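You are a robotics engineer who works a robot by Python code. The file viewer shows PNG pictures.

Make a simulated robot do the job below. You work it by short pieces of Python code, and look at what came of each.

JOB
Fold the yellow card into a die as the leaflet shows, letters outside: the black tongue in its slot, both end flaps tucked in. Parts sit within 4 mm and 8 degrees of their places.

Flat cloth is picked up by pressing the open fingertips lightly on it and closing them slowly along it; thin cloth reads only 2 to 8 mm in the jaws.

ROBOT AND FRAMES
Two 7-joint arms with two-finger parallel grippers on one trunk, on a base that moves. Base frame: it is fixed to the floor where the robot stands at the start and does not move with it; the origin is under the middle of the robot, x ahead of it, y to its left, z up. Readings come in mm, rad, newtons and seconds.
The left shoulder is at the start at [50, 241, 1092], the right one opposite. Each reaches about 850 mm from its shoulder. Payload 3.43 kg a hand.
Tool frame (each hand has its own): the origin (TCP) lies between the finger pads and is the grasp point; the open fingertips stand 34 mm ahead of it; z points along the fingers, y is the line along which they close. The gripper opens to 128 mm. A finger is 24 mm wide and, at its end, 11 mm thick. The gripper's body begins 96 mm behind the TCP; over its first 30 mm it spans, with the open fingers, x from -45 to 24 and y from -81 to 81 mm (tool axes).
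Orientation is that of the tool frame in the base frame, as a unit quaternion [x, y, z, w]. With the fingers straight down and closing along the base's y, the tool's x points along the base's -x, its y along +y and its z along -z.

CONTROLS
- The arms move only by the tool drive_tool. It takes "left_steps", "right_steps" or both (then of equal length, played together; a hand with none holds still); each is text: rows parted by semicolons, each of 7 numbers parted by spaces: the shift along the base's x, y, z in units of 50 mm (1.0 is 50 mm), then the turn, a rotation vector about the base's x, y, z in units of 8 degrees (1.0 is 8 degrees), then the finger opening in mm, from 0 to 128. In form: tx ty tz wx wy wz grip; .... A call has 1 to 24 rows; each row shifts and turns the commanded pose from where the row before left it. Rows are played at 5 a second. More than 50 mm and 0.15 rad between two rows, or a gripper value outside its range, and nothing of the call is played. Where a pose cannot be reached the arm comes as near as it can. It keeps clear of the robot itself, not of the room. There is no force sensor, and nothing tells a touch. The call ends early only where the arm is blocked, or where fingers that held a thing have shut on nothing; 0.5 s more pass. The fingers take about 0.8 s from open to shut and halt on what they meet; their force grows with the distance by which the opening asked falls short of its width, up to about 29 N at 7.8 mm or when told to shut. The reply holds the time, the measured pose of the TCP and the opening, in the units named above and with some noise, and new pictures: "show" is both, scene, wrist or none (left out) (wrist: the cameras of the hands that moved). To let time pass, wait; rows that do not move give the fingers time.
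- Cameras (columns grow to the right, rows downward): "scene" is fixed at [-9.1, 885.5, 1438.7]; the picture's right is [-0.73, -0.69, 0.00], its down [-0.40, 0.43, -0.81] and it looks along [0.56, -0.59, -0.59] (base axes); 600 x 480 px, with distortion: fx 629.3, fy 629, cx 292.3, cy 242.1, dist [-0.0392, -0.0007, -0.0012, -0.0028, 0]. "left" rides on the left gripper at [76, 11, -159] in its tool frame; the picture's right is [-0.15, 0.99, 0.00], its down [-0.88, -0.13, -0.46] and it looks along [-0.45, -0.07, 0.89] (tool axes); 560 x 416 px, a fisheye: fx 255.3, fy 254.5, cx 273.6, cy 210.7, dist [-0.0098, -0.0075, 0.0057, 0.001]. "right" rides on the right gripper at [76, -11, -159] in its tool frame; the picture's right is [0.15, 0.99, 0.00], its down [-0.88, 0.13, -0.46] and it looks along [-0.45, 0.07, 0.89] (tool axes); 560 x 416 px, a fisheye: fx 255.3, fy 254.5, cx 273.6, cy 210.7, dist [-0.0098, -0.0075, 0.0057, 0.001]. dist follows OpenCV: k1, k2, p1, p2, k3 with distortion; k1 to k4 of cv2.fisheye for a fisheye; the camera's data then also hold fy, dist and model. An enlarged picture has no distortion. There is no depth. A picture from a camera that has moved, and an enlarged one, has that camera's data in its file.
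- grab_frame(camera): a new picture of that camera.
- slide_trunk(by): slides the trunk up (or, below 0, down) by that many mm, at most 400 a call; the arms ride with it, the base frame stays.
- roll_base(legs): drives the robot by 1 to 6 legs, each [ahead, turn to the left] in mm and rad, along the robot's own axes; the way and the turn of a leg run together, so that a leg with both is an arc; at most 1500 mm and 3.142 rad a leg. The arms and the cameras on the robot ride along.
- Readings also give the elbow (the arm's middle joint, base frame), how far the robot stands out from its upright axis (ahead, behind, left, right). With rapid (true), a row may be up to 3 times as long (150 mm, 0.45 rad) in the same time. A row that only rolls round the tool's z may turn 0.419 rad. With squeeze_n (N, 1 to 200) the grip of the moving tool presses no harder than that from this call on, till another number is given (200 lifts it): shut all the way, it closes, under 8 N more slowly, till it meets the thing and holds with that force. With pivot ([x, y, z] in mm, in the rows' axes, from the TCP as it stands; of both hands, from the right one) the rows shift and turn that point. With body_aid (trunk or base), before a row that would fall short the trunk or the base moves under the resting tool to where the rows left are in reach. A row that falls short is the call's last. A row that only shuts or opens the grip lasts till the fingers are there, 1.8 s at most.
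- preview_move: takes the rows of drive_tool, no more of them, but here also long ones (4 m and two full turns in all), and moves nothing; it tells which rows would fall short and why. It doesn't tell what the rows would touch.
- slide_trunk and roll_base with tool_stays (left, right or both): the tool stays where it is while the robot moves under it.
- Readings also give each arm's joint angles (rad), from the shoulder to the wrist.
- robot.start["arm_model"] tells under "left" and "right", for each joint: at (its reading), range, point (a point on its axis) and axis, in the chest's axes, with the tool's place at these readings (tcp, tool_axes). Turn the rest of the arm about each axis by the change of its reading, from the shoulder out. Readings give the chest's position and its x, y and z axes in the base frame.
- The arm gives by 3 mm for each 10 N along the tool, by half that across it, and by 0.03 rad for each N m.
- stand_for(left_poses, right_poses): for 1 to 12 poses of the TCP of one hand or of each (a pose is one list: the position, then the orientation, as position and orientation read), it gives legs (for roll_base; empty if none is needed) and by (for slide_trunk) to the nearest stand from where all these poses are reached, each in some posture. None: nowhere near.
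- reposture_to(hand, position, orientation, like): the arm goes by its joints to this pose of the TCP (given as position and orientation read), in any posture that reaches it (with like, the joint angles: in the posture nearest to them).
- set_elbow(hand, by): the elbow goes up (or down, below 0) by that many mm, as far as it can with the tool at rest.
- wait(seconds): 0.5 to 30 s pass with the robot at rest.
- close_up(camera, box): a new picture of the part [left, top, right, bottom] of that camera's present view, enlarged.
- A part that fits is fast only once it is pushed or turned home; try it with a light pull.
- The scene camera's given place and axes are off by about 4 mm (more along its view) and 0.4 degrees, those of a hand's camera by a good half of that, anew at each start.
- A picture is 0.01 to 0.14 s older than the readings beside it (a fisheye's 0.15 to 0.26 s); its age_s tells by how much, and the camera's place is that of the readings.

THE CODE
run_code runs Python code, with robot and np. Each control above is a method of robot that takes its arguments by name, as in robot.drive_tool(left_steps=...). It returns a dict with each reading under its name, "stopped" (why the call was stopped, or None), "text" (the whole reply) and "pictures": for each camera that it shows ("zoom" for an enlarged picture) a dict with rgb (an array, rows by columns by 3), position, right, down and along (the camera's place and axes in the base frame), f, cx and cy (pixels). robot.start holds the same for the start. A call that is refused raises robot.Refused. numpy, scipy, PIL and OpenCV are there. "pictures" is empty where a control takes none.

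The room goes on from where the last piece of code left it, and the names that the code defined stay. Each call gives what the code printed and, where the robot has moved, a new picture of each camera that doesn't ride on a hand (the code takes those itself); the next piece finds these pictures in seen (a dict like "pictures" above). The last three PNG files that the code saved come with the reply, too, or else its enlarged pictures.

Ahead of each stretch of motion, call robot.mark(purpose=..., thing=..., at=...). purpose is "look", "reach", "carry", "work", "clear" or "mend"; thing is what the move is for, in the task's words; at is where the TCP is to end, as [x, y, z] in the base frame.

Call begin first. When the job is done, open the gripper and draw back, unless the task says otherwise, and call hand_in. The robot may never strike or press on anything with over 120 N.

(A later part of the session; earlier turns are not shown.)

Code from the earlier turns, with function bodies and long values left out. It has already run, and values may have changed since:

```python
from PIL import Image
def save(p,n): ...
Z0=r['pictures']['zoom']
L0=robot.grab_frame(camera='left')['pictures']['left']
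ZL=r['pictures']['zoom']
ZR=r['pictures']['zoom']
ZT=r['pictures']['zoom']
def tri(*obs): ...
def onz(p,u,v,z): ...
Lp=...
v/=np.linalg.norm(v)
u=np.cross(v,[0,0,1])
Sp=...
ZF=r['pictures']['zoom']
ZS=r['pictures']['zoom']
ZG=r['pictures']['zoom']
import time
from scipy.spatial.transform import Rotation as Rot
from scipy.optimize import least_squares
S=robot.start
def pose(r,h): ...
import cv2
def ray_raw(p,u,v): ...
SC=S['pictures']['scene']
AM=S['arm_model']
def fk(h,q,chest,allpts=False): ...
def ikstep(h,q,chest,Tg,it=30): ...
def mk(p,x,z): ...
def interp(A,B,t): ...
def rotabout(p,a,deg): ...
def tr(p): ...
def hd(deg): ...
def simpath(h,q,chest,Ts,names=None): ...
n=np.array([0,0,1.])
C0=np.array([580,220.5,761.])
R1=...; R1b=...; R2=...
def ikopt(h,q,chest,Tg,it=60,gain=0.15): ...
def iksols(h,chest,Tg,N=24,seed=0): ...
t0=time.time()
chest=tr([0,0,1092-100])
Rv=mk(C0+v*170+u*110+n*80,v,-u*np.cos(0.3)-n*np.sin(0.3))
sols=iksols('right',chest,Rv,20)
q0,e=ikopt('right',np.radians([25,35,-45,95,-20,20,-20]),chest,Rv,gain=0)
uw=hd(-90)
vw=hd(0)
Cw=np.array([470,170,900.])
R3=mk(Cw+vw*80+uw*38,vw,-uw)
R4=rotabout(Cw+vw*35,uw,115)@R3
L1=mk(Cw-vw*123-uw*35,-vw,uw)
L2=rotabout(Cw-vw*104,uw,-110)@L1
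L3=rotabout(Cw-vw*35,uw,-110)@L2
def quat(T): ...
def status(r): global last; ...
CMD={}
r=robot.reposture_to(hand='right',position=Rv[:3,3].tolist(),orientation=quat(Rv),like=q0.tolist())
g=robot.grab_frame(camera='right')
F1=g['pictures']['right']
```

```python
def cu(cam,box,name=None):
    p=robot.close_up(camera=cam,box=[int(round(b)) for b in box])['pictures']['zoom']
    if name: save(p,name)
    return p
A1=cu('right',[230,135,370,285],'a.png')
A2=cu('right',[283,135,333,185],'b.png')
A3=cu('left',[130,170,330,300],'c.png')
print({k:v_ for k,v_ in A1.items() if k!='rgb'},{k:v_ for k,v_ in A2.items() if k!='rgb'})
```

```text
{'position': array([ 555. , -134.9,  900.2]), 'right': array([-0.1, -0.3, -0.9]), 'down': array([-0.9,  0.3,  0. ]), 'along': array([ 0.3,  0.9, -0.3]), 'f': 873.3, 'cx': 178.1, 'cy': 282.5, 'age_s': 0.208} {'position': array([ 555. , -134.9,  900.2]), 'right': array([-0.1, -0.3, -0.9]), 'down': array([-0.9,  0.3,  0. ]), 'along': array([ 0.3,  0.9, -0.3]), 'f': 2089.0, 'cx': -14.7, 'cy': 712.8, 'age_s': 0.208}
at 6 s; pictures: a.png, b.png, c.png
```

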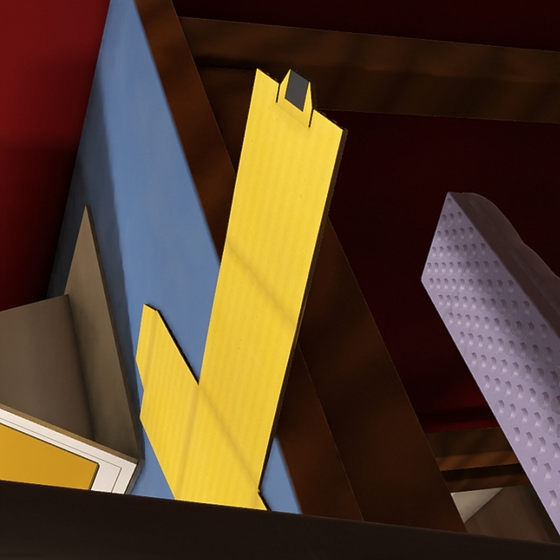

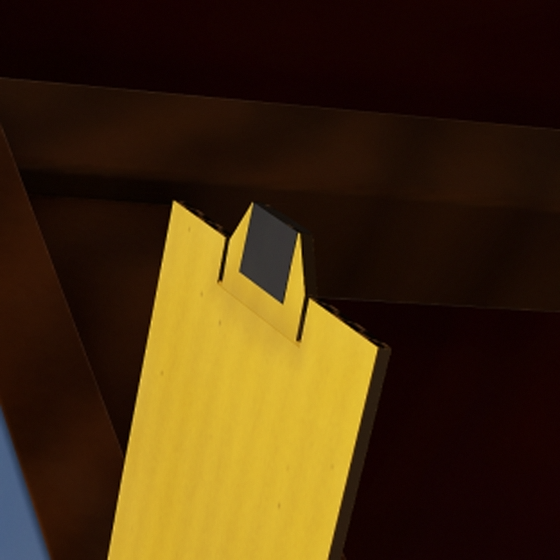

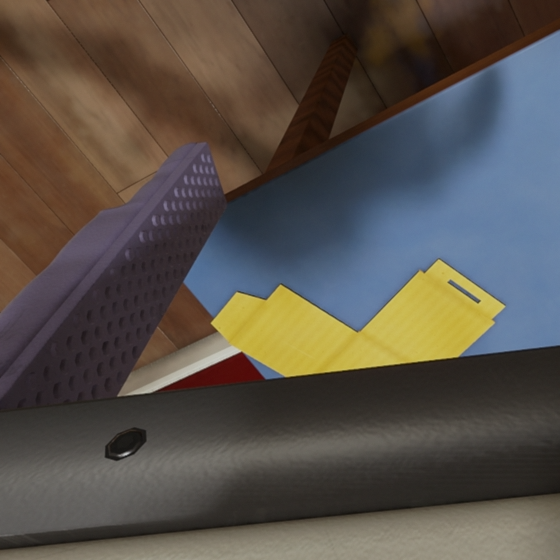

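```python
OBS=[] # (cam, pic, name, px)
def add(cam,p,d):
    for k,px in d.items(): OBS.append((cam,p,k,px))
add('left',ZL,{k:Lp[k] for k in ['BFR','BFL','BBR','BBL','sR','sL','fR','fL','sideRF','tuckRF0','tuckRF','tuckRB','sideLF','slot1','slot2']})
add('scene',Z0,{k:Sp[k] for k in ['BFR','BFL','BBR','BBL','sR','sL','fR','fL','sideRF','tuckRF','tuckRB']})
add('scene',ZT,{'endL':(130,135),'endR':(430,141),'tongL':(247,121),'tongR':(313,122),'cutL':(220.5,153),'cutR':(338.5,155)})
add('scene',ZS,{'sL':(80,339),'sR':(460,347),'fL':(59,278),'fR':(483,287),'slot1':(358,315),'slot2':(183,311)})
add('right',ZR,{'sR':(299,172),'sL':(309,219),'fR':(276,177),'fL':(289,230),'BFR':(187,212),'BFL':(204,261),'BBR':(104,245),'sideRF':(171,159),'tuckRF':(133,158),'tuckRB':(91,177)})
add('right',A2,{'endL':(174,200),'endR':(377,348),'tongL':(253,202),'tongR':(299,232),'cutL':(220,281),'cutR':(299,342)})
add('right',A1,{'BBL':(199,386),'BBR':(257,491),'tuckLB':(143,303),'tuckLF':(136,359),'sideLF':(140,417)})
add('left',A3,{'sR':(440,260),'sL':(506,307),'fR':(419,271),'fL':(495,322),'BFR':(360,333),'sideRF':(280,284),'tuckRF':(236,293),'tuckRB':(211,323)})
def model_pts(g):
    P,hw,fl,fw,te,tl,tc,sw,sf,tk,tkf,tkb,tk0,sl,bw=g
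    d={'BFR':(bw,-sf),'BFL':(-bw,-sf),'BBR':(bw,sf),'BBL':(-bw,sf),'sR':(fw,-fl),'sL':(-fw,-fl),'fR':(hw,-1.5*P),'fL':(-hw,-1.5*P),
    'sideRF':(sw,-sf),'sideLF':(-sw,-sf),'tuckRF0':(sw,tk0),'tuckRF':(tk,tkf),'tuckRB':(tk,tkb),'tuckLF':(-tk,tkf),'tuckLB':(-tk,tkb),
    'endL':(-hw,te),'endR':(hw,te),'tongL':(-7.7,tl),'tongR':(7.7,tl),'cutL':(-13.7,tc),'cutR':(13.7,tc),'slot1':(14.3,-sl),'slot2':(-14.3,-sl)}
    return d
g0=np.array([69.5,35,119.4,31,174,181.3,167,103.5,34,123.3,-9.6,25,-16.5,111.5,35.3])
def camfix(p,e):
    R=np.c_[p['right'],p['down'],p['along']];U,_,Vt=np.linalg.svd(R);R=U@Vt
    return np.array(p['position'])+R@e[:3],R@Rot.from_rotvec(np.radians(e[3:])).as_matrix()
def projE(p,X,e):
    o,R=camfix(p,e);c=(np.atleast_2d(X)-o)@R
    return np.c_[p['cx']+p['f']*c[:,0]/c[:,2],p['cy']+p['f']*c[:,1]/c[:,2]]
def res(x):
    E={'scene':x[0:6],'left':x[6:12],'right':x[12:18]};c=x[18:21];vv=hd(x[21]);uu=np.cross(vv,n);M=model_pts(x[22:])
    out=[]
    for cam,p,k,px in OBS:
        X=c+uu*M[k][0]+vv*M[k][1];dist=np.linalg.norm(X-p['position'])
        s=np.hypot(0.8,0.25*p['f']/dist)
        out+=list((projE(p,X,E[cam])[0]-px)/s)
    out+=list(E['scene']/[4,4,7,.4,.4,.4])+list(E['left']/[2.2,2.2,3,.25,.25,.25])+list(E['right']/[2.2,2.2,3,.25,.25,.25])
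    return np.array(out)
sol=least_squares(res,np.r_[np.zeros(18),580,220,762,-47.5,g0],loss='soft_l1');x=sol.x
sd=np.sqrt(np.diag(np.linalg.inv(sol.jac.T@sol.jac)))
np.set_printoptions(precision=2)
print(x[:18].reshape(3,6),'\n',sd[:18].reshape(3,6));print(x[18:22],sd[18:22]);print(x[22:],sd[22:]);print(np.std(sol.fun))
CE={'scene':x[0:6],'left':x[6:12],'right':x[12:18]}
```

```text
[[ 1.56 -2.24 -3.16  0.1  -0.39 -0.51]
 [ 0.74  0.59  0.75  0.04 -0.13  0.03]
 [ 3.18  0.32 -2.31 -0.06 -0.2   0.2 ]] 
 [[2.94 2.96 4.19 0.14 0.15 0.18]
 [1.81 1.37 2.24 0.12 0.17 0.15]
 [1.7  1.31 2.41 0.15 0.1  0.13]]
[580.72 220.51 763.93 -47.6 ] [0.88 1.77 1.97 0.16]
[ 68.95  34.92 118.7   30.91 175.08 182.19 168.69 102.71  34.05 122.51  -9.04  25.45 -16.2  111.02  35.18] [0.29 0.17 0.45 0.18 0.85 0.88 0.82 0.43 0.22 0.47 0.43 0.47 0.61 0.47 0.23]
0.6866824987016924
at 6 s; pictures: none, as the robot has not moved
```

```python
def bright(p,name,gam=0.6):
    Image.fromarray((255*(p['rgb']/255.)**gam).astype(np.uint8)).save(name)
G1=cu('right',[90,150,210,270]);bright(G1,'a.png',0.5)
G2=cu('right',[330,175,450,295]);bright(G2,'b.png',0.7)
TR1=pose(last,'right');TL1=pose(last,'left')
G3=cu('left',[95,175,215,295]);bright(G3,'c.png',0.7)
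```

```text
at 6 s; pictures: a.png, b.png, c.png
```

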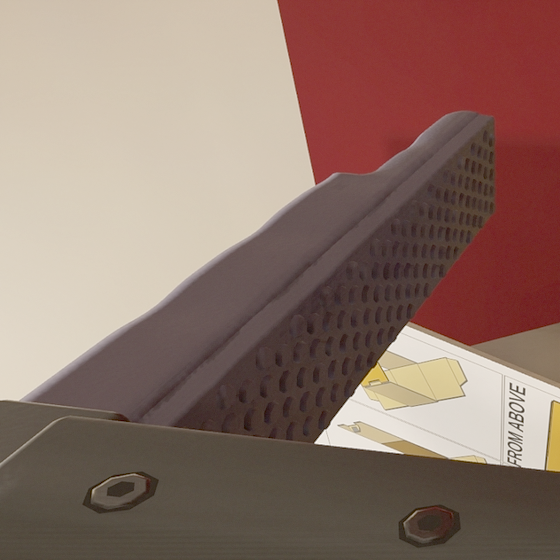

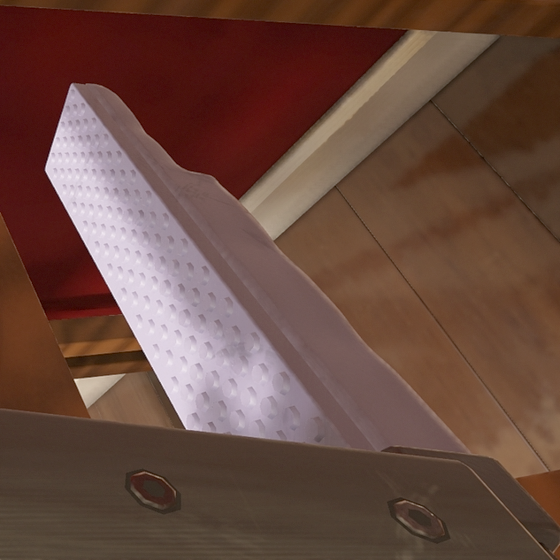

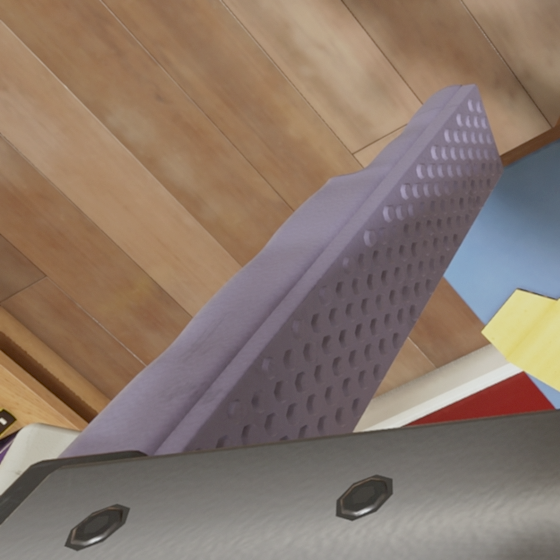

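```python
def camT(p):
    o,R=camfix(p,np.zeros(6));T=np.eye(4);T[:3,:3]=R;T[:3,3]=o;return T
inv=np.linalg.inv
np.set_printoptions(precision=4)
for T,p in [(pose(S,'left'),ZL),(TL1,G3),(pose(S,'right'),ZR),(TR1,G1),(TR1,A1),(TR1,F1)]:
    print((inv(T)@camT(p))[:3].T.ravel())
print(g['taken'],g['text'])
```

```text
[  -0.1464    0.9892    0.0027   -0.8806   -0.129    -0.4559   -0.4506   -0.0691    0.89     76.3556   13.0718 -159.4274]
[  -0.147     0.9891    0.0029   -0.88     -0.1294   -0.4569   -0.4516   -0.0697    0.8895   79.0777   11.3792 -160.4777]
[   0.1494    0.9888    0.0006   -0.8809    0.1334   -0.4542   -0.4492    0.0673    0.8909   77.0607  -11.2545 -158.5545]
[   0.147     0.9891    0.0017   -0.8802    0.1315   -0.456    -0.4513    0.0655    0.89     74.9554  -10.8926 -158.5102]
[   0.147     0.9891    0.0017   -0.8802    0.1315   -0.456    -0.4513    0.0655    0.89     74.9554  -10.8926 -158.5102]
[   0.147     0.9891    0.0017   -0.8802    0.1315   -0.456    -0.4513    0.0655    0.89     74.9554  -10.8926 -158.5102]
 taken
at 6 s; pictures: none, as the robot has not moved
```

```python
for p in (L0,ZL,ZG,A3,G3,robot.grab_frame(camera='left')['pictures']['left'],robot.grab_frame(camera='left')['pictures']['left']): print(p['position'],p['right'],p['along'])
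for p in (F1,G1,robot.grab_frame(camera='right')['pictures']['right']): print(p['position'],p['right'],p['along'])
def chestT(r):
    T=np.eye(4);T[:3,:3]=np.array(r['chest axes']).T;T[:3,3]=r['chest position'];return T
for r_,h,p in [(S,'left',ZL),(last,'left',G3),(S,'right',ZR),(last,'right',G1)]:
    T=fk(h,r_[h+'_joint angles'],chestT(r_));print(T[:3,3],(inv(T)@camT(p))[:3].T.ravel())
print((inv(Rv)@camT(G1))[:3].T.ravel())
print(robot.preview_move(right_steps='0 0 0 0 0 0 128')['text'])
```

```text
[ 254.4  304.  1221.7] [ 0.1444  0.9895 -0.0005] [ 0.4525 -0.0664 -0.8892]
[ 254.4  304.  1221.7] [ 0.1444  0.9895 -0.0005] [ 0.4525 -0.0664 -0.8892]
[ 254.4  304.  1221.7] [ 0.1444  0.9895 -0.0005] [ 0.4525 -0.0664 -0.8892]
[ 253.3  303.6 1122.6] [ 0.145   0.9894 -0.0009] [ 0.4517 -0.067  -0.8896]
[ 253.3  303.6 1122.6] [ 0.145   0.9894 -0.0009] [ 0.4517 -0.067  -0.8896]
[ 253.3  303.6 1122.6] [ 0.145   0.9894 -0.0009] [ 0.4517 -0.067  -0.8896]
[ 253.3  303.6 1122.6] [ 0.145   0.9894 -0.0009] [ 0.4517 -0.067  -0.8896]
[ 555.  -134.9  900.2] [-0.1188 -0.3085 -0.9438] [ 0.3103  0.8913 -0.3304]
[ 555.  -134.9  900.2] [-0.1188 -0.3085 -0.9438] [ 0.3103  0.8913 -0.3304]
[ 555.  -134.9  900.2] [-0.1188 -0.3085 -0.9438] [ 0.3103  0.8913 -0.3304]
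[ 330.6389  291.8931 1061.6807] [  -0.1476    0.9891   -0.0001   -0.8795   -0.1313   -0.4574   -0.4524   -0.0674    0.8893   76.2078   12.261  -160.0224]
[330.7359 291.1931 961.6476] [  -0.1462    0.9893    0.0003   -0.8801   -0.1299   -0.4567   -0.4518   -0.0671    0.8896   77.4449   12.4095 -160.9478]
[ 309.422  -345.4798 1017.3099] [   0.1478    0.989     0.0005   -0.8811    0.1319   -0.4541   -0.4491    0.0667    0.891    76.7775  -12.2669 -158.6537]
[613.4298  21.2005 840.6341] [   0.1463    0.9892   -0.       -0.8814    0.1304   -0.454    -0.4491    0.0664    0.891    75.9009  -12.363  -159.4231]
[   0.1471    0.9891   -0.0039   -0.8823    0.1294   -0.4525   -0.4471    0.07      0.8917   75.0186  -12.6267 -159.506 ]
every row is in reach
at 6 s; pictures: scene
```

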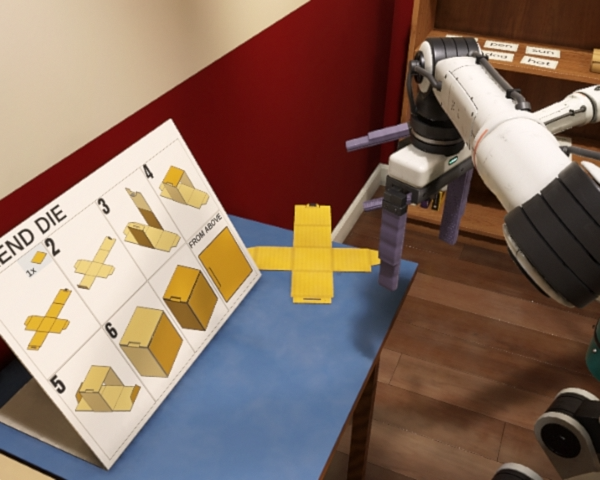

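```python
def nominal(s):
    R=np.c_[[-0.147*s,0.989,0],[-0.880,-0.131*s,-0.456],[-0.451,-0.067*s,0.890]];U,_,Vt=np.linalg.svd(R)
    T=np.eye(4);T[:3,:3]=U@Vt;T[:3,3]=[76.2,11.4*s,-159.3];return T
M0={'left':nominal(1),'right':nominal(-1),'scene':camT(SC)}
def ex(e):
    T=np.eye(4);T[:3,:3]=Rot.from_rotvec(np.radians(e[3:])).as_matrix();T[:3,3]=e[:3];return T
def lg(T): return np.r_[T[:3,3],np.degrees(Rot.from_matrix(T[:3,:3]).as_rotvec())]
def avgT(Ts,w=None):
    w=np.ones(len(Ts)) if w is None else np.array(w,float)
    return Ts[0]@ex(sum(wi*lg(inv(Ts[0])@T) for wi,T in zip(w,Ts))/w.sum())
def est(r,h,p=None):
    ch=tr([0,0,r['chest position'][2]])
    Ts=[fk(h,r[h+'_joint angles'],ch),pose(r,h)];w=[2,1]
    if p is not None: Ts.append(camT(p)@inv(M0[h]));w.append(1)
    return avgT(Ts,w)
for p in (ZL,ZG): p['T']=est(S,'left',p);p['cam']='left'
for p in (ZR,): p['T']=est(S,'right',p);p['cam']='right'
for p in (A3,G3): p['T']=est(last,'left',p);p['cam']='left'
for p in (A1,A2,G1,G2): p['T']=est(last,'right',p);p['cam']='right'
for p in (Z0,ZT,ZS,ZF): p['T']=np.eye(4);p['cam']='scene'
def pj(p,Tc,X):
    c=(np.atleast_2d(X)-Tc[:3,3])@Tc[:3,:3]
    return np.c_[p['cx']+p['f']*c[:,0]/c[:,2],p['cy']+p['f']*c[:,1]/c[:,2]]
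FO=[(G1,-1,(494,116),(495,212),(178,428),(316,441),(120,493),(429,525)),(G2,1,(73,83),(45,168),(352,446),(187,429),(419,519),(153,491)),
    (G3,-1,(476,84),(503,169),(182,453),(354,430),(97,527),(364,497)),(ZG,1,(94,138),(94,217),(363,408),(235,420),(397,468),(128,498))]
def linedist(a,b,px):
    d=(b-a)/np.linalg.norm(b-a);q=np.array(px)-a;return d[0]*q[1]-d[1]*q[0]
def res2(x,verbose=False):
    MM={k:M0[k]@ex(x[i*6:i*6+6]) for i,k in enumerate(['scene','left','right'])}
    c=x[18:21];vv=hd(x[21]);uu=np.cross(vv,n);M=model_pts(x[22:37]);fw,fz,fy,sx,sy1,sy2,sz,fw2=x[37:45]
    out=[]
    for cam,p,k,px in OBS:
        X=c+uu*M[k][0]+vv*M[k][1];dist=np.linalg.norm(X-p['position']);s=np.hypot(0.8,0.35*p['f']/dist)
        out+=list((pj(p,p['T']@MM[cam],X)[0]-px)/s)
    for p,s,a,b,ea,eb,so,si in FO:
        y=s*(64.05+fy);q=pj(p,MM[p['cam']],np.array([[fw,y,fz],[-fw,y,fz],[fw2,y,-80],[-fw2,y,-80],[sx,s*sy1,sz],[sx,s*sy2,sz]]))
        o=list((q[0]-a)/1.5)+list((q[1]-b)/1.5)+[linedist(q[0],q[2],ea)/2,linedist(q[1],q[3],eb)/1.5]+list((q[4]-so)/1.5)+list((q[5]-si)/1.5)
        if verbose:print(np.round(o,1))
        out+=o
    out+=list(x[0:6]/[4,4,7,.4,.4,.4])+list(x[6:12]/[2.2,2.2,3,.25,.25,.25])+list(x[12:18]/[2.2,2.2,3,.25,.25,.25])+[(fw-12)/0.7,(fz-34)/0.7,fy/0.7]
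    return np.array(out)
sol=least_squares(res2,np.r_[x[:37],12,34,0,15,50,25,-100,12],loss='soft_l1');x=sol.x;res2(x,True)
sd=np.sqrt(np.diag(np.linalg.inv(sol.jac.T@sol.jac)))
np.set_printoptions(precision=2)
print(x[:18].reshape(3,6),'\n',sd[:18].reshape(3,6));print(x[18:22],sd[18:22]);print(x[22:],sd[22:]);print(np.std(sol.fun))
MT={k:M0[k]@ex(x[i*6:i*6+6]) for i,k in enumerate(['scene','left','right'])}
```

```text
[ 0.3  0.9 -0.  -0.8 -2.8  0.9  0.1 -0.3 -0.1  0.5]
[-0.9  0.   0.2  0.8 -1.4  0.2  0.   0.1  0.3 -0.3]
[ 0.3  0.2  0.6  0.6 -1.  -0.3  0.5 -0.1 -0.2  0.1]
[-0.4 -0.8 -0.   0.9 -0.8  3.3  0.6  0.  -0.6  0.2]
[[-0.2  -1.71 -4.41  0.03 -0.45 -0.49]
 [ 1.25 -0.53  1.81 -0.14  0.16  0.05]
 [ 2.84 -0.01  0.59  0.05 -0.08  0.19]] 
 [[2.43 2.52 3.25 0.13 0.13 0.16]
 [0.33 0.42 0.96 0.07 0.1  0.07]
 [0.18 0.43 0.97 0.08 0.05 0.06]]
[582.52 222.86 761.87 -47.56] [0.38 0.71 0.48 0.11]
[  68.95   35.    118.77   31.    175.1   182.23  168.68  102.95   34.02  122.7    -9.09   25.36  -16.36  111.05   35.3    11.69   34.15    1.03   22.23
   54.77   30.06 -104.42   11.85] [0.24 0.17 0.37 0.2  0.54 0.55 0.54 0.34 0.22 0.36 0.48 0.46 0.69 0.42 0.23 0.19 0.65 0.4  0.82 0.86 0.47 1.09 0.23]
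0.6874677910362346
at 6 s; pictures: none, as the robot has not moved
```

```python
GR={'left':128,'right':128}
def rows_for(h,Ts,gs):
    A=CMD[h];out=[]
    for T,g_ in zip(Ts,gs):
        d=(T[:3,3]-A[:3,3])/50;w=np.degrees(Rot.from_matrix(T[:3,:3]@A[:3,:3].T).as_rotvec())/8
        out.append(' '.join('%.5f'%a for a in np.r_[d,w])+' %.1f'%g_);A=T
    return ';'.join(out)
def play(left=None,right=None,preview=False,**kw):
    a={}
    for h,P in(('left',left),('right',right)):
        if P is not None: a[h+'_steps']=rows_for(h,[p[0] for p in P],[p[1] for p in P])
    if preview:
        t=robot.preview_move(**a)['text'];print(t);return 'every row is in reach' in t
    r=robot.drive_tool(**a,**kw)
    for h,P in(('left',left),('right',right)):
        if P is not None: CMD[h]=P[-1][0].copy();GR[h]=P[-1][1]
    status(r)
    if r['stopped']: print(r['text'])
    return r
def dist(A,B,vs,ws): return max(np.linalg.norm(A[:3,3]-B[:3,3])/vs,np.degrees(Rot.from_matrix(B[:3,:3]@A[:3,:3].T).magnitude())/ws)
def path(h,way,vs=25,ws=6.5,N=None,start=None):
    # way: list of (T,grip); evenly timed rows through the waypoints
    pts=[start or (CMD[h],GR[h])]+list(way)
    L=np.r_[0,np.cumsum([max(dist(a[0],b[0],vs,ws),1e-6) for a,b in zip(pts,pts[1:])])]
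    N=N or max(1,int(np.ceil(L[-1]*1.2)))
    out=[]
    for i in range(1,N+1):
        t=i/N;s=(t-0.25*np.sin(2*np.pi*t)/(2*np.pi))*L[-1]
        k=min(np.searchsorted(L,s,side='right')-1,len(pts)-2);f=min(1,(s-L[k])/(L[k+1]-L[k]))
        out.append((interp(pts[k][0],pts[k+1][0],f),pts[k][1]*(1-f)+pts[k+1][1]*f))
    return out
def zoomat(cam,X,half,name=None,gam=1.0):
    # enlarged picture round the base-frame point X; half is in px of the plain picture
    T=np.eye(4) if cam=='scene' else est(last,cam)
    Tc=T@MT[cam];c=(np.array(X)-Tc[:3,3])@Tc[:3,:3]
    if cam=='scene': px=np.array([292.3+629*c[0]/c[2],242.1+629*c[1]/c[2]]);Wd,Ht=600,480
    else:
        th=np.arctan2(np.hypot(c[0],c[1]),c[2]);px=np.array([273.6,210.7])+255*th*c[:2]/np.hypot(c[0],c[1]);Wd,Ht=560,416
    b=[max(0,px[0]-half),max(0,px[1]-half),min(Wd,px[0]+half),min(Ht,px[1]+half)]
    p=cu(cam,b);p['cam']=cam;p['T']=np.eye(4) if cam=='scene' else est(last,cam,p)
    if name: bright(p,name,gam)
    return p
def P2(p,X): return pj(p,p['T']@MT[p['cam']],X)
def RAY(p,px):
    Tc=p['T']@MT[p['cam']];d=Tc[:3,:3]@np.array([(px[0]-p['cx'])/p['f'],(px[1]-p['cy'])/p['f'],1]);return Tc[:3,3],d/np.linalg.norm(d)
def onplane(p,px,X,nn):
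    o,d=RAY(p,px);return o+d*((np.array(X)-o)@nn)/(d@nn)
def TRI(*obs):
    A=np.zeros((3,3));b=np.zeros(3);rs=[RAY(*o) for o in obs]
    for o,d in rs:
        M=np.eye(3)-np.outer(d,d);A+=M;b+=M@o
    X=np.linalg.solve(A,b);return X,[round(float(np.linalg.norm(np.cross(X-o,d))),2) for o,d in rs]
C0=x[18:21].copy();v=hd(x[21]);u=np.cross(v,n)
R1=mk(C0+v*188.4+u*29-n*0.8,v,-u)
P=path('right',[(tr(u*40)@R1,40),(R1,24)])
print(len(P))
if play(right=P,preview=True):
    play(right=P)
    B1=zoomat('right',C0+v*170,45,'a.png',0.7);B2=zoomat('scene',C0+v*175,40,'b.png',0.8)
    for k,(a,b) in model_pts(x[22:37]).items():
        if k in('endL','endR','tongL','tongR','cutR'):print(k,P2(B1,C0+u*a+v*b),P2(B2,C0+u*a+v*b))
```

```text
7
every row is in reach
t 7.3 stopped None chest [0.1, -0.2, 991.8]
left [332.4 292.7 962.1] w 128.1 [ -9. 127.  34. 117. 133. -90.  42.] 
right [688.   61.9 759.2] w 24.2 [ 44.   9. -52.  64. -39.   3. -13.] err [-0.26 -2.36 -1.87] rot [-0.07, 0.03, -0.17]
endL [[295.57 148.33]] [[193.71 235.72]]
endR [[279.02 376.63]] [[402.3  239.48]]
tongL [[296.9  175.39]] [[275.18 225.78]]
tongR [[293.74 222.16]] [[320.86 226.6 ]]
cutR [[278.86 335.25]] [[338.88 248.69]]
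at 7 s; pictures: scene, a.png, b.png
```

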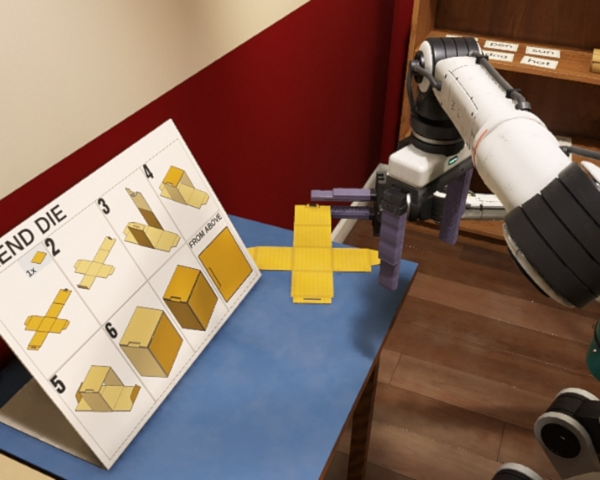

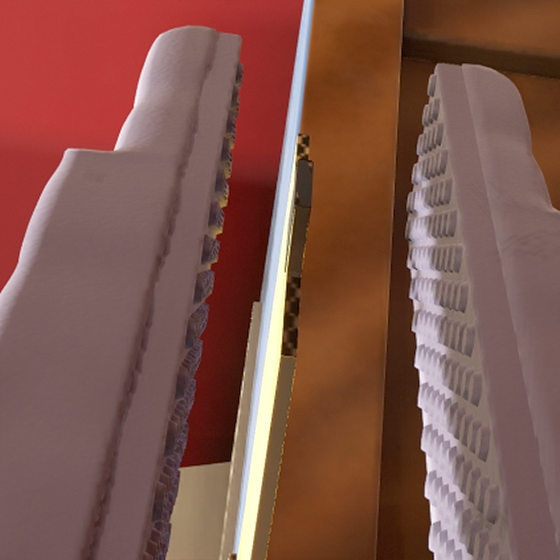

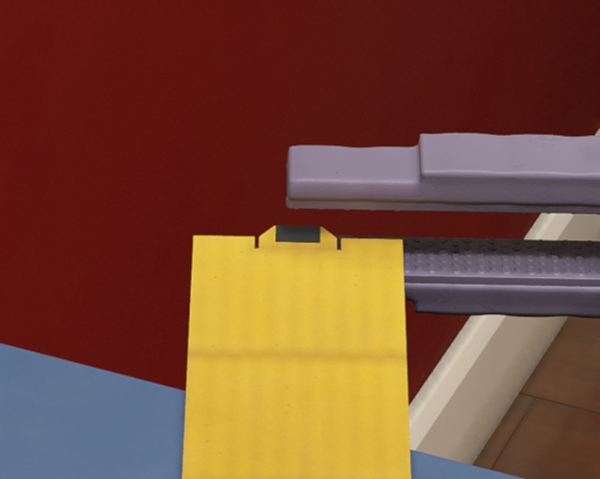

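```python
def dbg(h,p=None):
    Tf=fk(h,last[h+'_joint angles'],tr([0,0,last['chest position'][2]]))
    print('in cmd tool frame: fk',lg(inv(CMD[h])@Tf),'read',lg(inv(CMD[h])@pose(last,h)),'cam',lg(inv(CMD[h])@camT(p)@inv(M0[h])) if p else '')
dbg('right',B1)
def cf(X): return np.array([(X-C0)@u,(X-C0)@v,(X-C0)@n])
print('tool',cf(B1['T'][:3,3]))
for nm,px,uu_ in [('endR top',(282,354),35),('endR bot',(297,356),35),('endL',(297,134),-35),('earR',(287,276),14.4)]:
    X=onplane(B1,px,C0+u*uu_,u);print(nm,cf(X),(inv(B1['T'])@np.r_[X,1])[:3])
T=B1['T']
for nm,pt in [('upper tip inner -x',(-11.8,-13.1,34)),('upper -x z0',(-11.8,-13.1,-20)),('lower -x z-20',(-11.8,13.1,-20)),('lower +x z-20',(11.8,13.1,-20))]:
    print(nm,P2(B2,(T@np.r_[pt,1])[:3]))
for pt in [(11.8,-13.1,34),(11.8,13.1,34)]: print(P2(B1,(T@np.r_[pt,1])[:3]))
B3=zoomat('right',C0+v*175+u*5,18,'a.png',0.7)
```

```text
in cmd tool frame: fk [ 1.94  2.4  -0.74 -0.06  0.2  -0.13] read [ 1.57  1.87 -1.79 -0.07  0.17 -0.03] cam [ 2.24  2.54 -0.32 -0.14  0.18 -0.14]
tool [ 29.9  190.32  -3.1 ]
endR top [ 35.   178.14   0.04] [-12.16  -3.16  -5.15]
endR bot [ 35.   178.13  -1.7 ] [-12.18  -1.42  -5.14]
endL [-35.   177.51   0.09] [-13.02  -3.31  64.85]
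earR [ 14.4  177.75   0.08] [-12.62  -3.23  15.45]
upper tip inner -x [[286.19 206.7 ]]
upper -x z0 [[447.66 209.67]]
lower -x z-20 [[444.31 275.24]]
lower +x z-20 [[442.61 237.55]]
[[240.28  36.01]]
[[438.84  63.58]]
at 7 s; pictures: a.png
```

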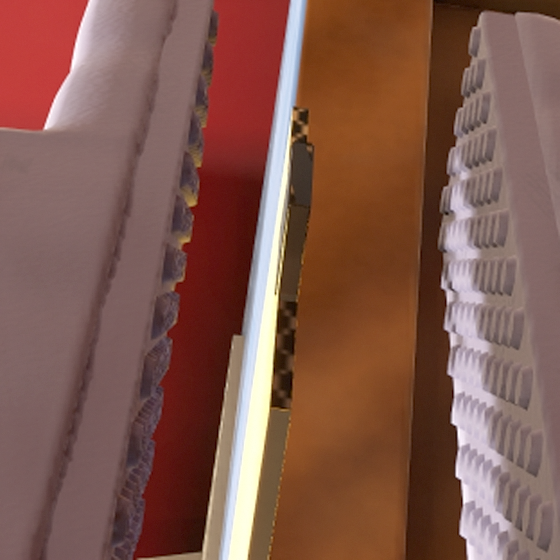

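```python
dbg('right',B3)
for nm,px,uu_ in [('endR top',(272,407),35),('endR bot',(292,409),35),('endL',(294,107),-35),('earR',(279,301),14.4),('tongR',(290,206),7.7),('tongL',(294,143),-7.7),('tongR bot',(311,207),7.7)]:
    X=onplane(B3,px,C0+u*uu_,u);print(nm,cf(X),(inv(B3['T'])@np.r_[X,1])[:3])
time.sleep(1.0)
B4=zoomat('right',C0+v*175+u*5,18,'a.png',0.7);dbg('right',B4)
print(lg(inv(Rv)@A2['T']))
```

```text
in cmd tool frame: fk [ 1.94  2.4  -0.74 -0.06  0.2  -0.13] read [ 1.57  1.87 -1.79 -0.07  0.17 -0.03] cam [ 2.24  2.54 -0.32 -0.14  0.18 -0.14]
endR top [ 35.   178.03  -0.01] [-12.27  -3.11  -5.15]
endR bot [ 35.   178.08  -1.71] [-12.22  -1.4   -5.14]
endL [-35.   177.61  -0.14] [-12.92  -3.08  64.85]
earR [ 14.4  177.66   0.01] [-12.71  -3.16  15.45]
tongR [  7.7  184.45   0.05] [-5.94 -3.19 22.17]
tongL [ -7.7  184.52   0.07] [-5.92 -3.24 37.57]
tongR bot [  7.7  184.64  -1.94] [-5.76 -1.21 22.18]
in cmd tool frame: fk [ 1.94  2.4  -0.74 -0.06  0.2  -0.13] read [ 1.57  1.87 -1.79 -0.07  0.17 -0.03] cam [ 2.24  2.54 -0.32 -0.14  0.18 -0.14]
[-0.28 -0.26 -0.11 -0.22  0.19 -0.02]
at 7 s; pictures: a.png
```

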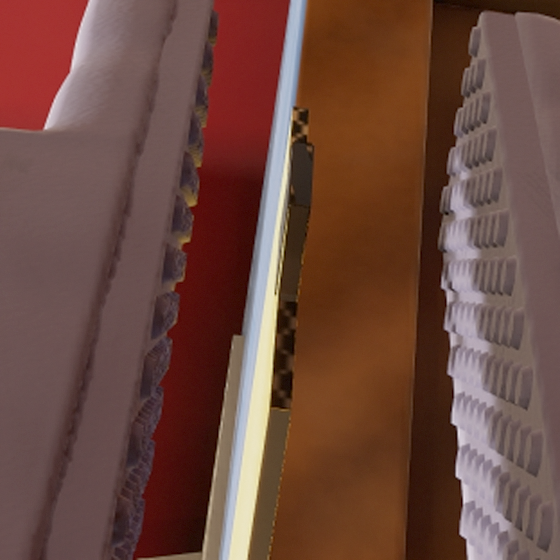

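```python
robot.mark(purpose='work',thing='fold up the black tongue',at=(C0+v*163+u*29+n*19).round().tolist())
Tp=CMD['right']@tr([0.5,-2.3,0])
play(right=[(Tp,14),(Tp,0)],squeeze_n=15)
B1=zoomat('right',C0+v*170,45,'c.png',0.7);dbg('right',B1)
def rollT(T,px,deg): return T@rotabout([px[0],px[1],0],[0,0,1],deg)
P=path('right',[(rollT(Tp,(-20,0),-a),0) for a in range(5,46,5)],ws=8)
if play(right=P,preview=True):
    play(right=P)
    B2=zoomat('right',C0+v*130,70,'a.png',0.7);B3=zoomat('scene',C0+v*110,70,'b.png',0.8);dbg('right',B2)
```

```text
t 8.8 stopped None chest [0.1, -0.2, 991.9]
left [332.4 292.7 962.2] w 128.1 [ -9. 127.  34. 117. 133. -90.  42.] 
right [689.4  63.4 762.9] w 1.0 [ 45.  10. -53.  64. -38.   3. -12.] err [ 0.8  -0.5  -0.47] rot [0.0, 0.0, -0.14]
in cmd tool frame: fk [-0.24  0.23 -0.17 -0.01  0.05 -0.03] read [0.91 0.47 0.26 0.   0.14 0.  ] cam [ 1.83  0.35 -0.24 -0.08  0.12 -0.04]
every row is in reach
t 10.7 stopped None chest [0.0, -0.2, 991.9]
left [332.3 292.7 962.2] w 128.1 [ -9. 127.  34. 117. 133. -90.  42.] 
right [684.6  67.1 776.3] w 0.9 [ 47.  12. -58.  67. -58.  -2. -33.] err [-0.05 -1.12 -1.21] rot [-0.13, -0.14, -0.23]
in cmd tool frame: fk [ 0.1   1.79 -0.83 -0.22  0.23 -0.33] read [-0.29  1.42 -0.79 -0.15  0.17 -0.19] cam [ 0.33  1.87 -1.46 -0.17  0.14 -0.35]
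at 11 s; pictures: scene, c.png, a.png, b.png
```

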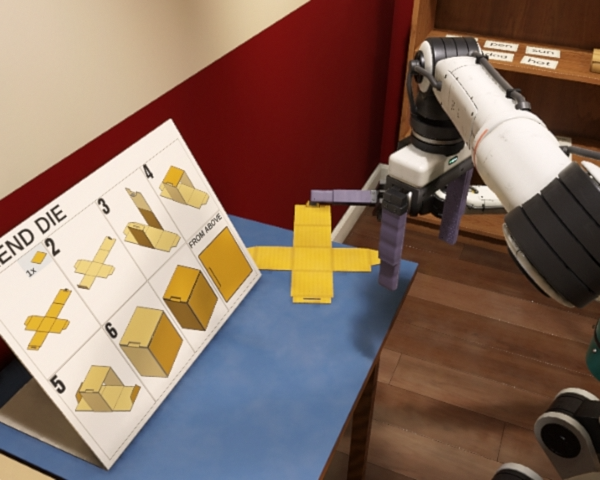

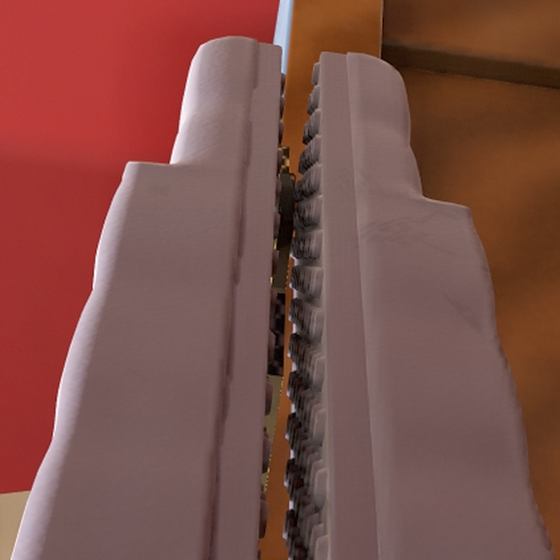

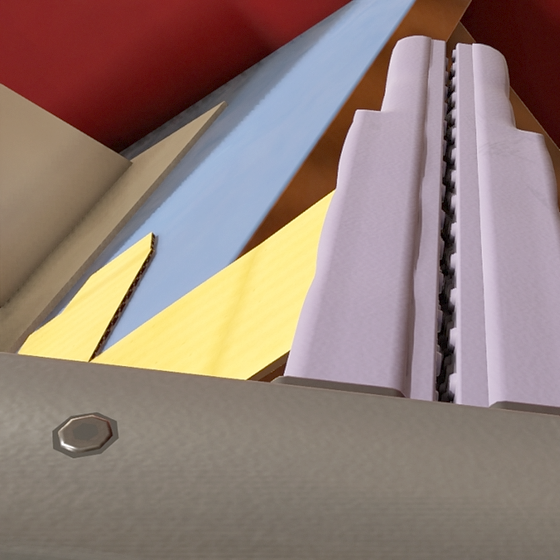

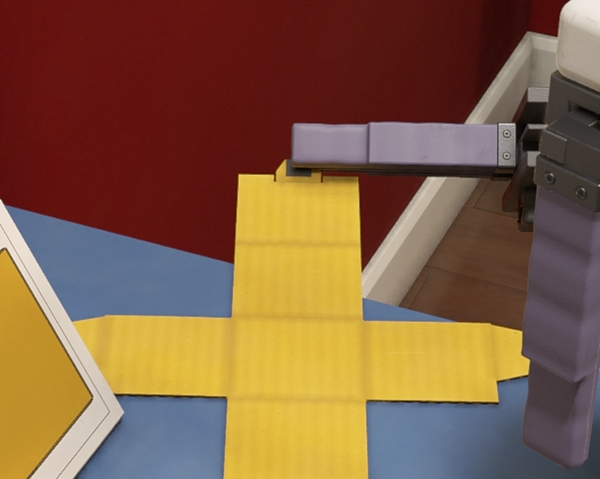

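```python
MP=model_pts(x[22:37])
def overlay(p,name,polys,gam=0.8,col=(255,0,255)):
    im=np.ascontiguousarray((255*(p['rgb']/255.)**gam).astype(np.uint8))
    for Pl in polys:
        q=P2(p,np.array(Pl))
        if len(q)==1: cv2.circle(im,tuple((q[0]*16).round().astype(int)),48,col,1,cv2.LINE_AA,4)
        else: cv2.polylines(im,[(q*16).round().astype(np.int32)],True,col,1,cv2.LINE_AA,4)
    Image.fromarray(im).save(name)
B3=zoomat('scene',C0+v*110,45);overlay(B3,'a.png',[[C0+u*a+v*b] for a,b in MP.values()])
overlay(B2,'b.png',[[C0+u*a+v*b] for a,b in MP.values()]+[[C0+u*a+v*b for a,b in [(35,35),(35,175),(-35,175),(-35,35)]]])
print(B2['age_s'])
```

```text
0.221
at 11 s; pictures: a.png, b.png
```

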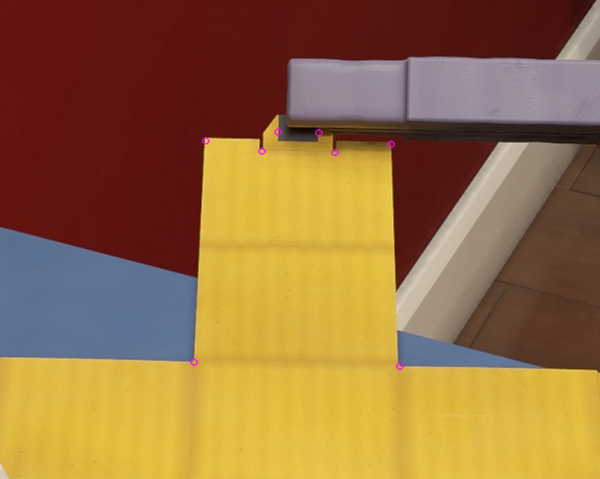

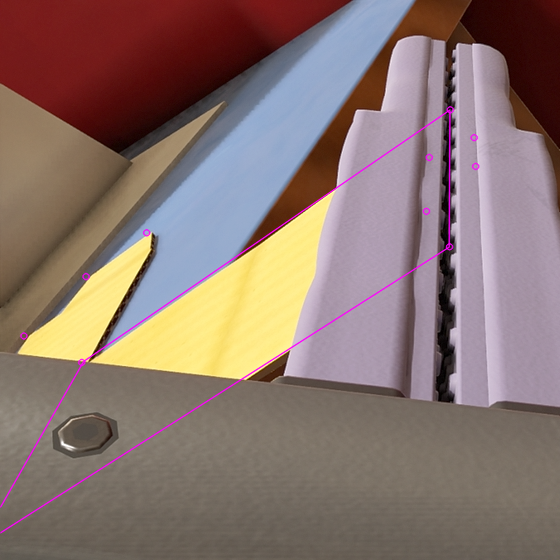

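```python
P=path('right',[(rollT(Tp,(-20,0),-a),0) for a in range(50,111,5)],ws=8)
P+=[P[-1]]+[(rollT(Tp,(-20,0),-a),0) for a in (105,97,90)]
T90=P[-1][0]
P+=[(T90,18),(T90,18)]
if play(right=P,preview=True):
    play(right=P)
    B2=zoomat('right',C0+v*168,30,'a.png',0.7);B3=zoomat('scene',C0+v*150,40,'b.png',0.8);dbg('right',B2)
```

```text
every row is in reach
t 14.3 stopped None chest [0.1, -0.2, 992.7]
left [332.4 292.7 962.1] w 128.1 [ -9. 127.  34. 117. 132. -90.  42.] 
right [675.5  77.3 783.1] w 18.0 [ 58.  16. -78.  70. -68. -13. -50.] err [ 0.4  -1.35 -0.27] rot [0.05, 0.1, 0.27]
in cmd tool frame: fk [0.47 0.97 0.85 0.2  0.07 0.03] read [-0.27  1.27 -0.62  0.27 -0.05  0.1 ] cam [ 0.69  1.38 -0.05  0.21  0.09 -0.03]
at 14 s; pictures: scene, a.png, b.png
```

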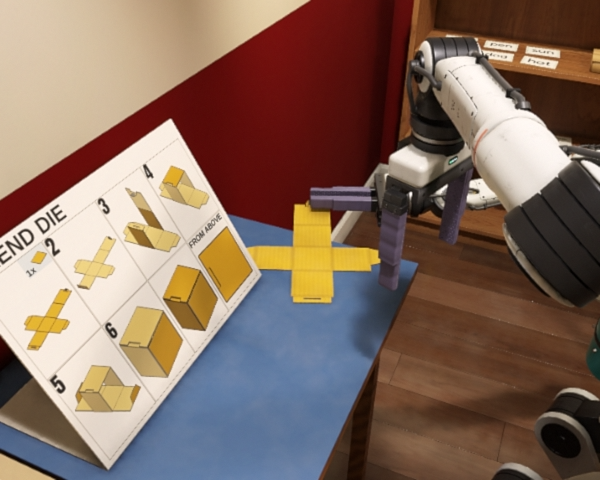

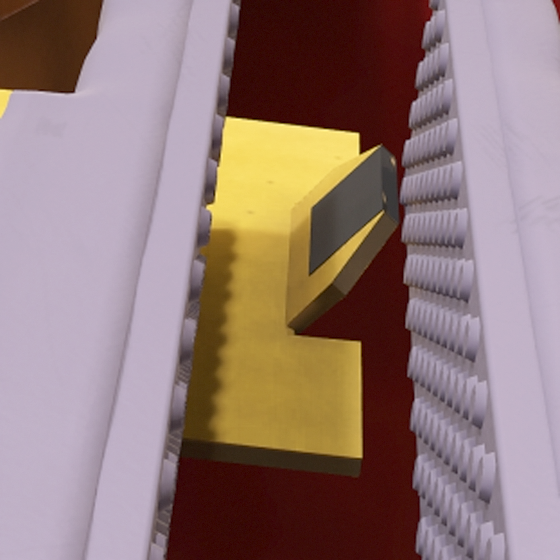

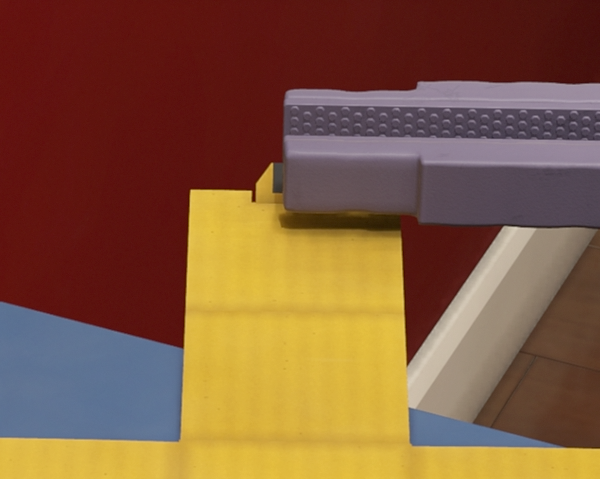

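```python
Q={}
for nm,px,uu_ in [('endR top',(362,457),35),('endL',(359,132),-35),('earR',(360,341),14.4),('cutR',(294,334),14.4),('hinge',(287,325),13),('tongR',(385,210),7.7),('tongL',(381,144),-7.7),('tongR out',(398,224),7.7),('shoulder',(331,285),13)]:
    X=onplane(B2,px,C0+u*uu_,u);Q[nm]=cf(X);print(nm,cf(X),(inv(B2['T'])@np.r_[X,1])[:3])
d=Q['tongR']-Q['hinge'];print(np.degrees(np.arctan2(d[2],d[1])),np.hypot(d[1],d[2]))
B4=zoomat('right',C0+v*170+n*5,16,'a.png',0.7)
```

```text
endR top [ 35.   176.36   2.37] [-19.46   6.3   -6.3 ]
endL [-35.   176.08   2.38] [-19.51   6.29  63.7 ]
earR [ 14.4  176.21   2.27] [-19.58   6.23  14.3 ]
cutR [ 14.4  169.91   2.11] [-19.74  -0.07  14.33]
hinge [ 13.   169.18   2.21] [-19.64  -0.79  15.73]
tongR [  7.7  177.04  13.07] [-8.78  7.08 21.01]
tongL [ -7.7  176.79  13.12] [-8.75  6.88 36.41]
tongR out [  7.7  178.49  11.78] [-10.07   8.53  21.  ]
shoulder [ 13.   172.73   7.08] [-14.77   2.76  15.72]
54.12896402966923 13.405407413796933
at 14 s; pictures: a.png
```

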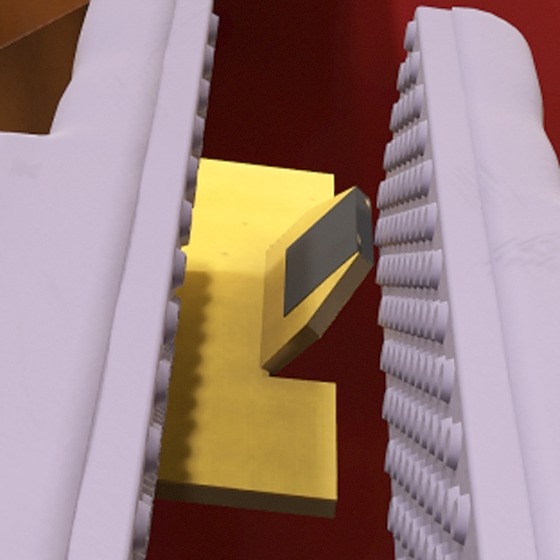

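```python
r=robot.wait(seconds=1.5);status(r)
B4=zoomat('right',C0+v*170+n*5,16,'a.png',0.7);dbg('right',B4)
B5=zoomat('right',C0+v*110,110);overlay(B5,'b.png',[[C0+u*a+v*b] for a,b in MP.values()]+[[C0+u*a+v*b for a,b in [(35,35),(35,175),(-35,175),(-35,35)]]])
B3=zoomat('scene',C0+v*20,70);overlay(B3,'c.png',[[C0+u*a+v*b] for a,b in MP.values()])
```

```text
t 15.8 stopped None chest [0.1, -0.2, 992.7]
left [332.4 292.7 962.2] w 128.1 [ -9. 127.  34. 117. 132. -90.  42.] 
right [675.5  77.3 783.2] w 18.0 [ 58.  16. -78.  70. -68. -13. -50.] err [ 0.4  -1.35 -0.17] rot [-0.0, -0.0, 0.17]
in cmd tool frame: fk [0.47 0.97 0.85 0.2  0.07 0.03] read [-0.17  1.27 -0.62  0.17  0.   -0.  ] cam [ 0.71  1.41 -0.04  0.21  0.1  -0.04]
at 16 s; pictures: scene, a.png, b.png, c.png
```

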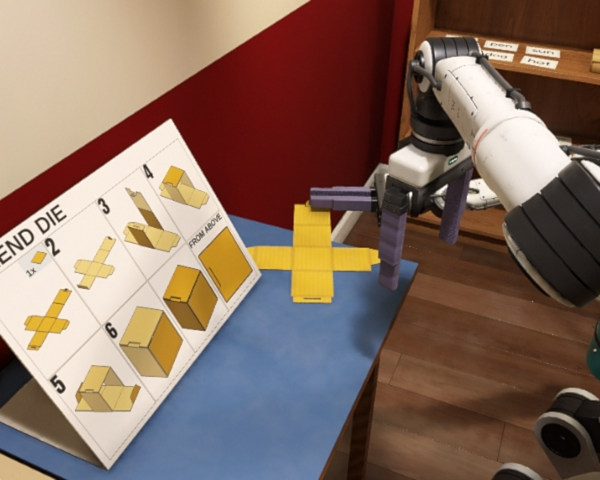

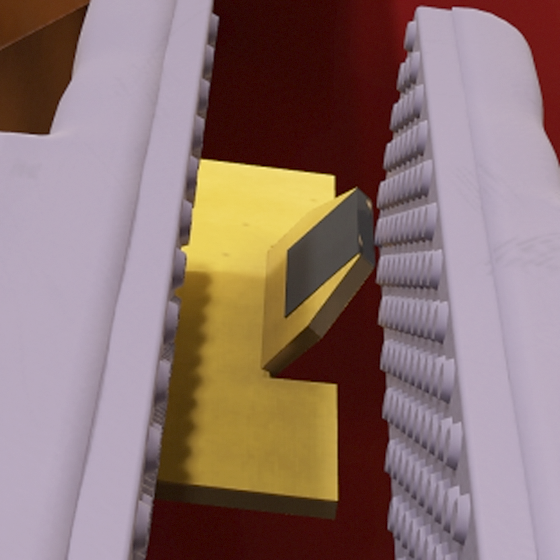

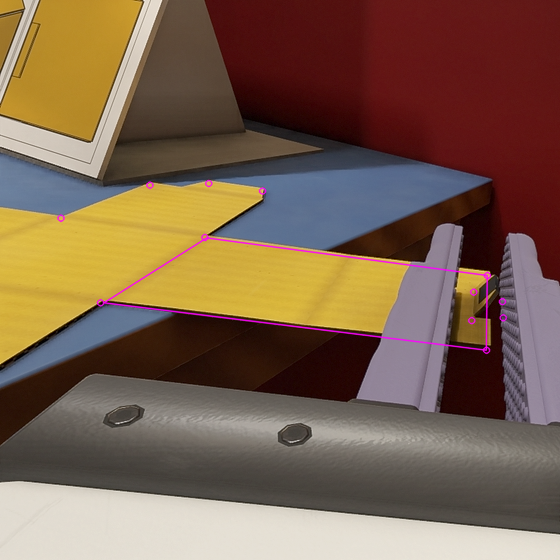

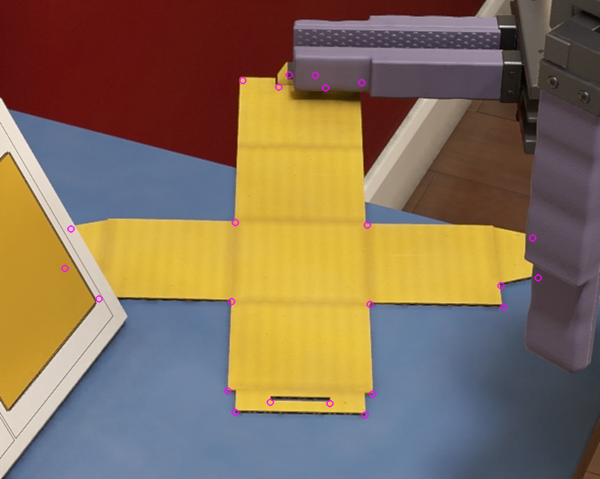

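```python
robot.mark(purpose='clear',thing='black tongue',at=T90[:3,3].round().tolist())
play(right=[(T90,34),(T90,34),(T90,34)])
B4=zoomat('right',C0+v*170+n*5,16,'a.png',0.7);dbg('right',B4)
```

```text
t 17.0 stopped None chest [0.1, -0.2, 992.7]
left [332.4 292.7 962.2] w 128.1 [ -9. 127.  34. 117. 132. -90.  42.] 
right [675.5  77.3 783.2] w 34.0 [ 58.  16. -78.  70. -68. -13. -50.] err [ 0.4  -1.35 -0.17] rot [-0.03, 0.08, 0.35]
in cmd tool frame: fk [0.47 0.97 0.85 0.2  0.07 0.03] read [-0.17  1.27 -0.62  0.35 -0.08  0.03] cam [ 0.82  1.4  -0.03  0.21  0.1  -0.04]
at 17 s; pictures: scene, a.png
```

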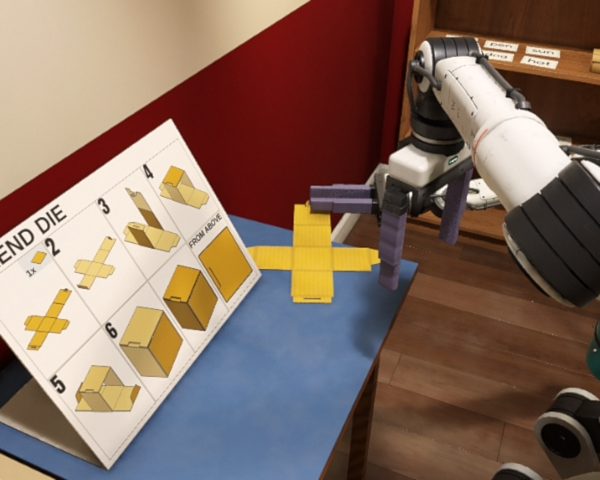

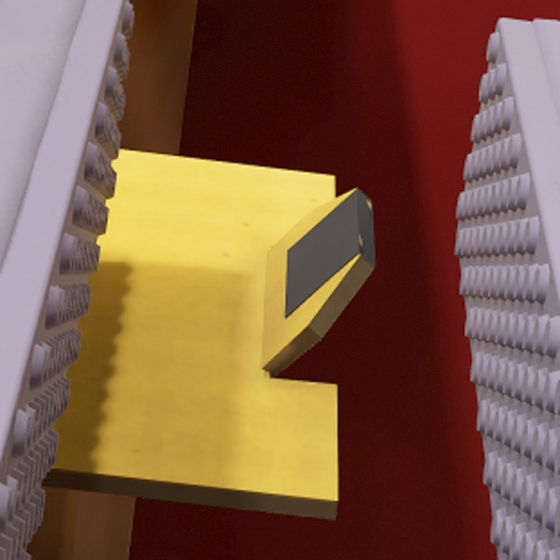

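```python
def Rpose(C,uu,vv,pu,pv,pn,roll):
    nn=np.cross(uu,vv);a=np.radians(roll)
    return mk(C+uu*pu+vv*pv+nn*pn,vv*np.cos(a)+nn*np.sin(a),-uu)
way=[(Rpose(C0,u,v,31,171,14,72),40),(Rpose(C0,u,v,34,171,7,50),40),(Rpose(C0,u,v,37,168,3,25),40),(Rpose(C0,u,v,40,158,1,6),40),(Rpose(C0,u,v,42,139,0.8,1),30)]
robot.mark(purpose='reach',thing='lid panel of the yellow card',at=way[-1][0][:3,3].round().tolist())
P=path('right',way);P+=[(P[-1][0],16),(P[-1][0],0),(P[-1][0],0)]
if play(right=P,preview=True):
    play(right=P,squeeze_n=200)
    B1=zoomat('right',C0+v*155,55,'a.png',0.7);B2=zoomat('scene',C0+v*130,40,'b.png',0.8);dbg('right',B1)
```

```text
every row is in reach
t 21.9 stopped None chest [0.1, -0.2, 992.7]
left [332.4 292.7 962.2] w 128.1 [ -9. 127.  34. 117. 132. -90.  42.] 
right [643.7  92.8 763.1] w 1.0 [ 42.  11. -59.  74. -43.  -7.  -7.] err [-1.63  0.85  0.43] rot [0.19, 0.03, -0.17]
in cmd tool frame: fk [ 0.02  0.84 -0.51  0.09  0.14  0.18] read [-1.72 -0.46 -0.63  0.1   0.17  0.16] cam [-0.27  1.36 -0.4   0.05 -0.03  0.23]
at 22 s; pictures: scene, a.png, b.png
```

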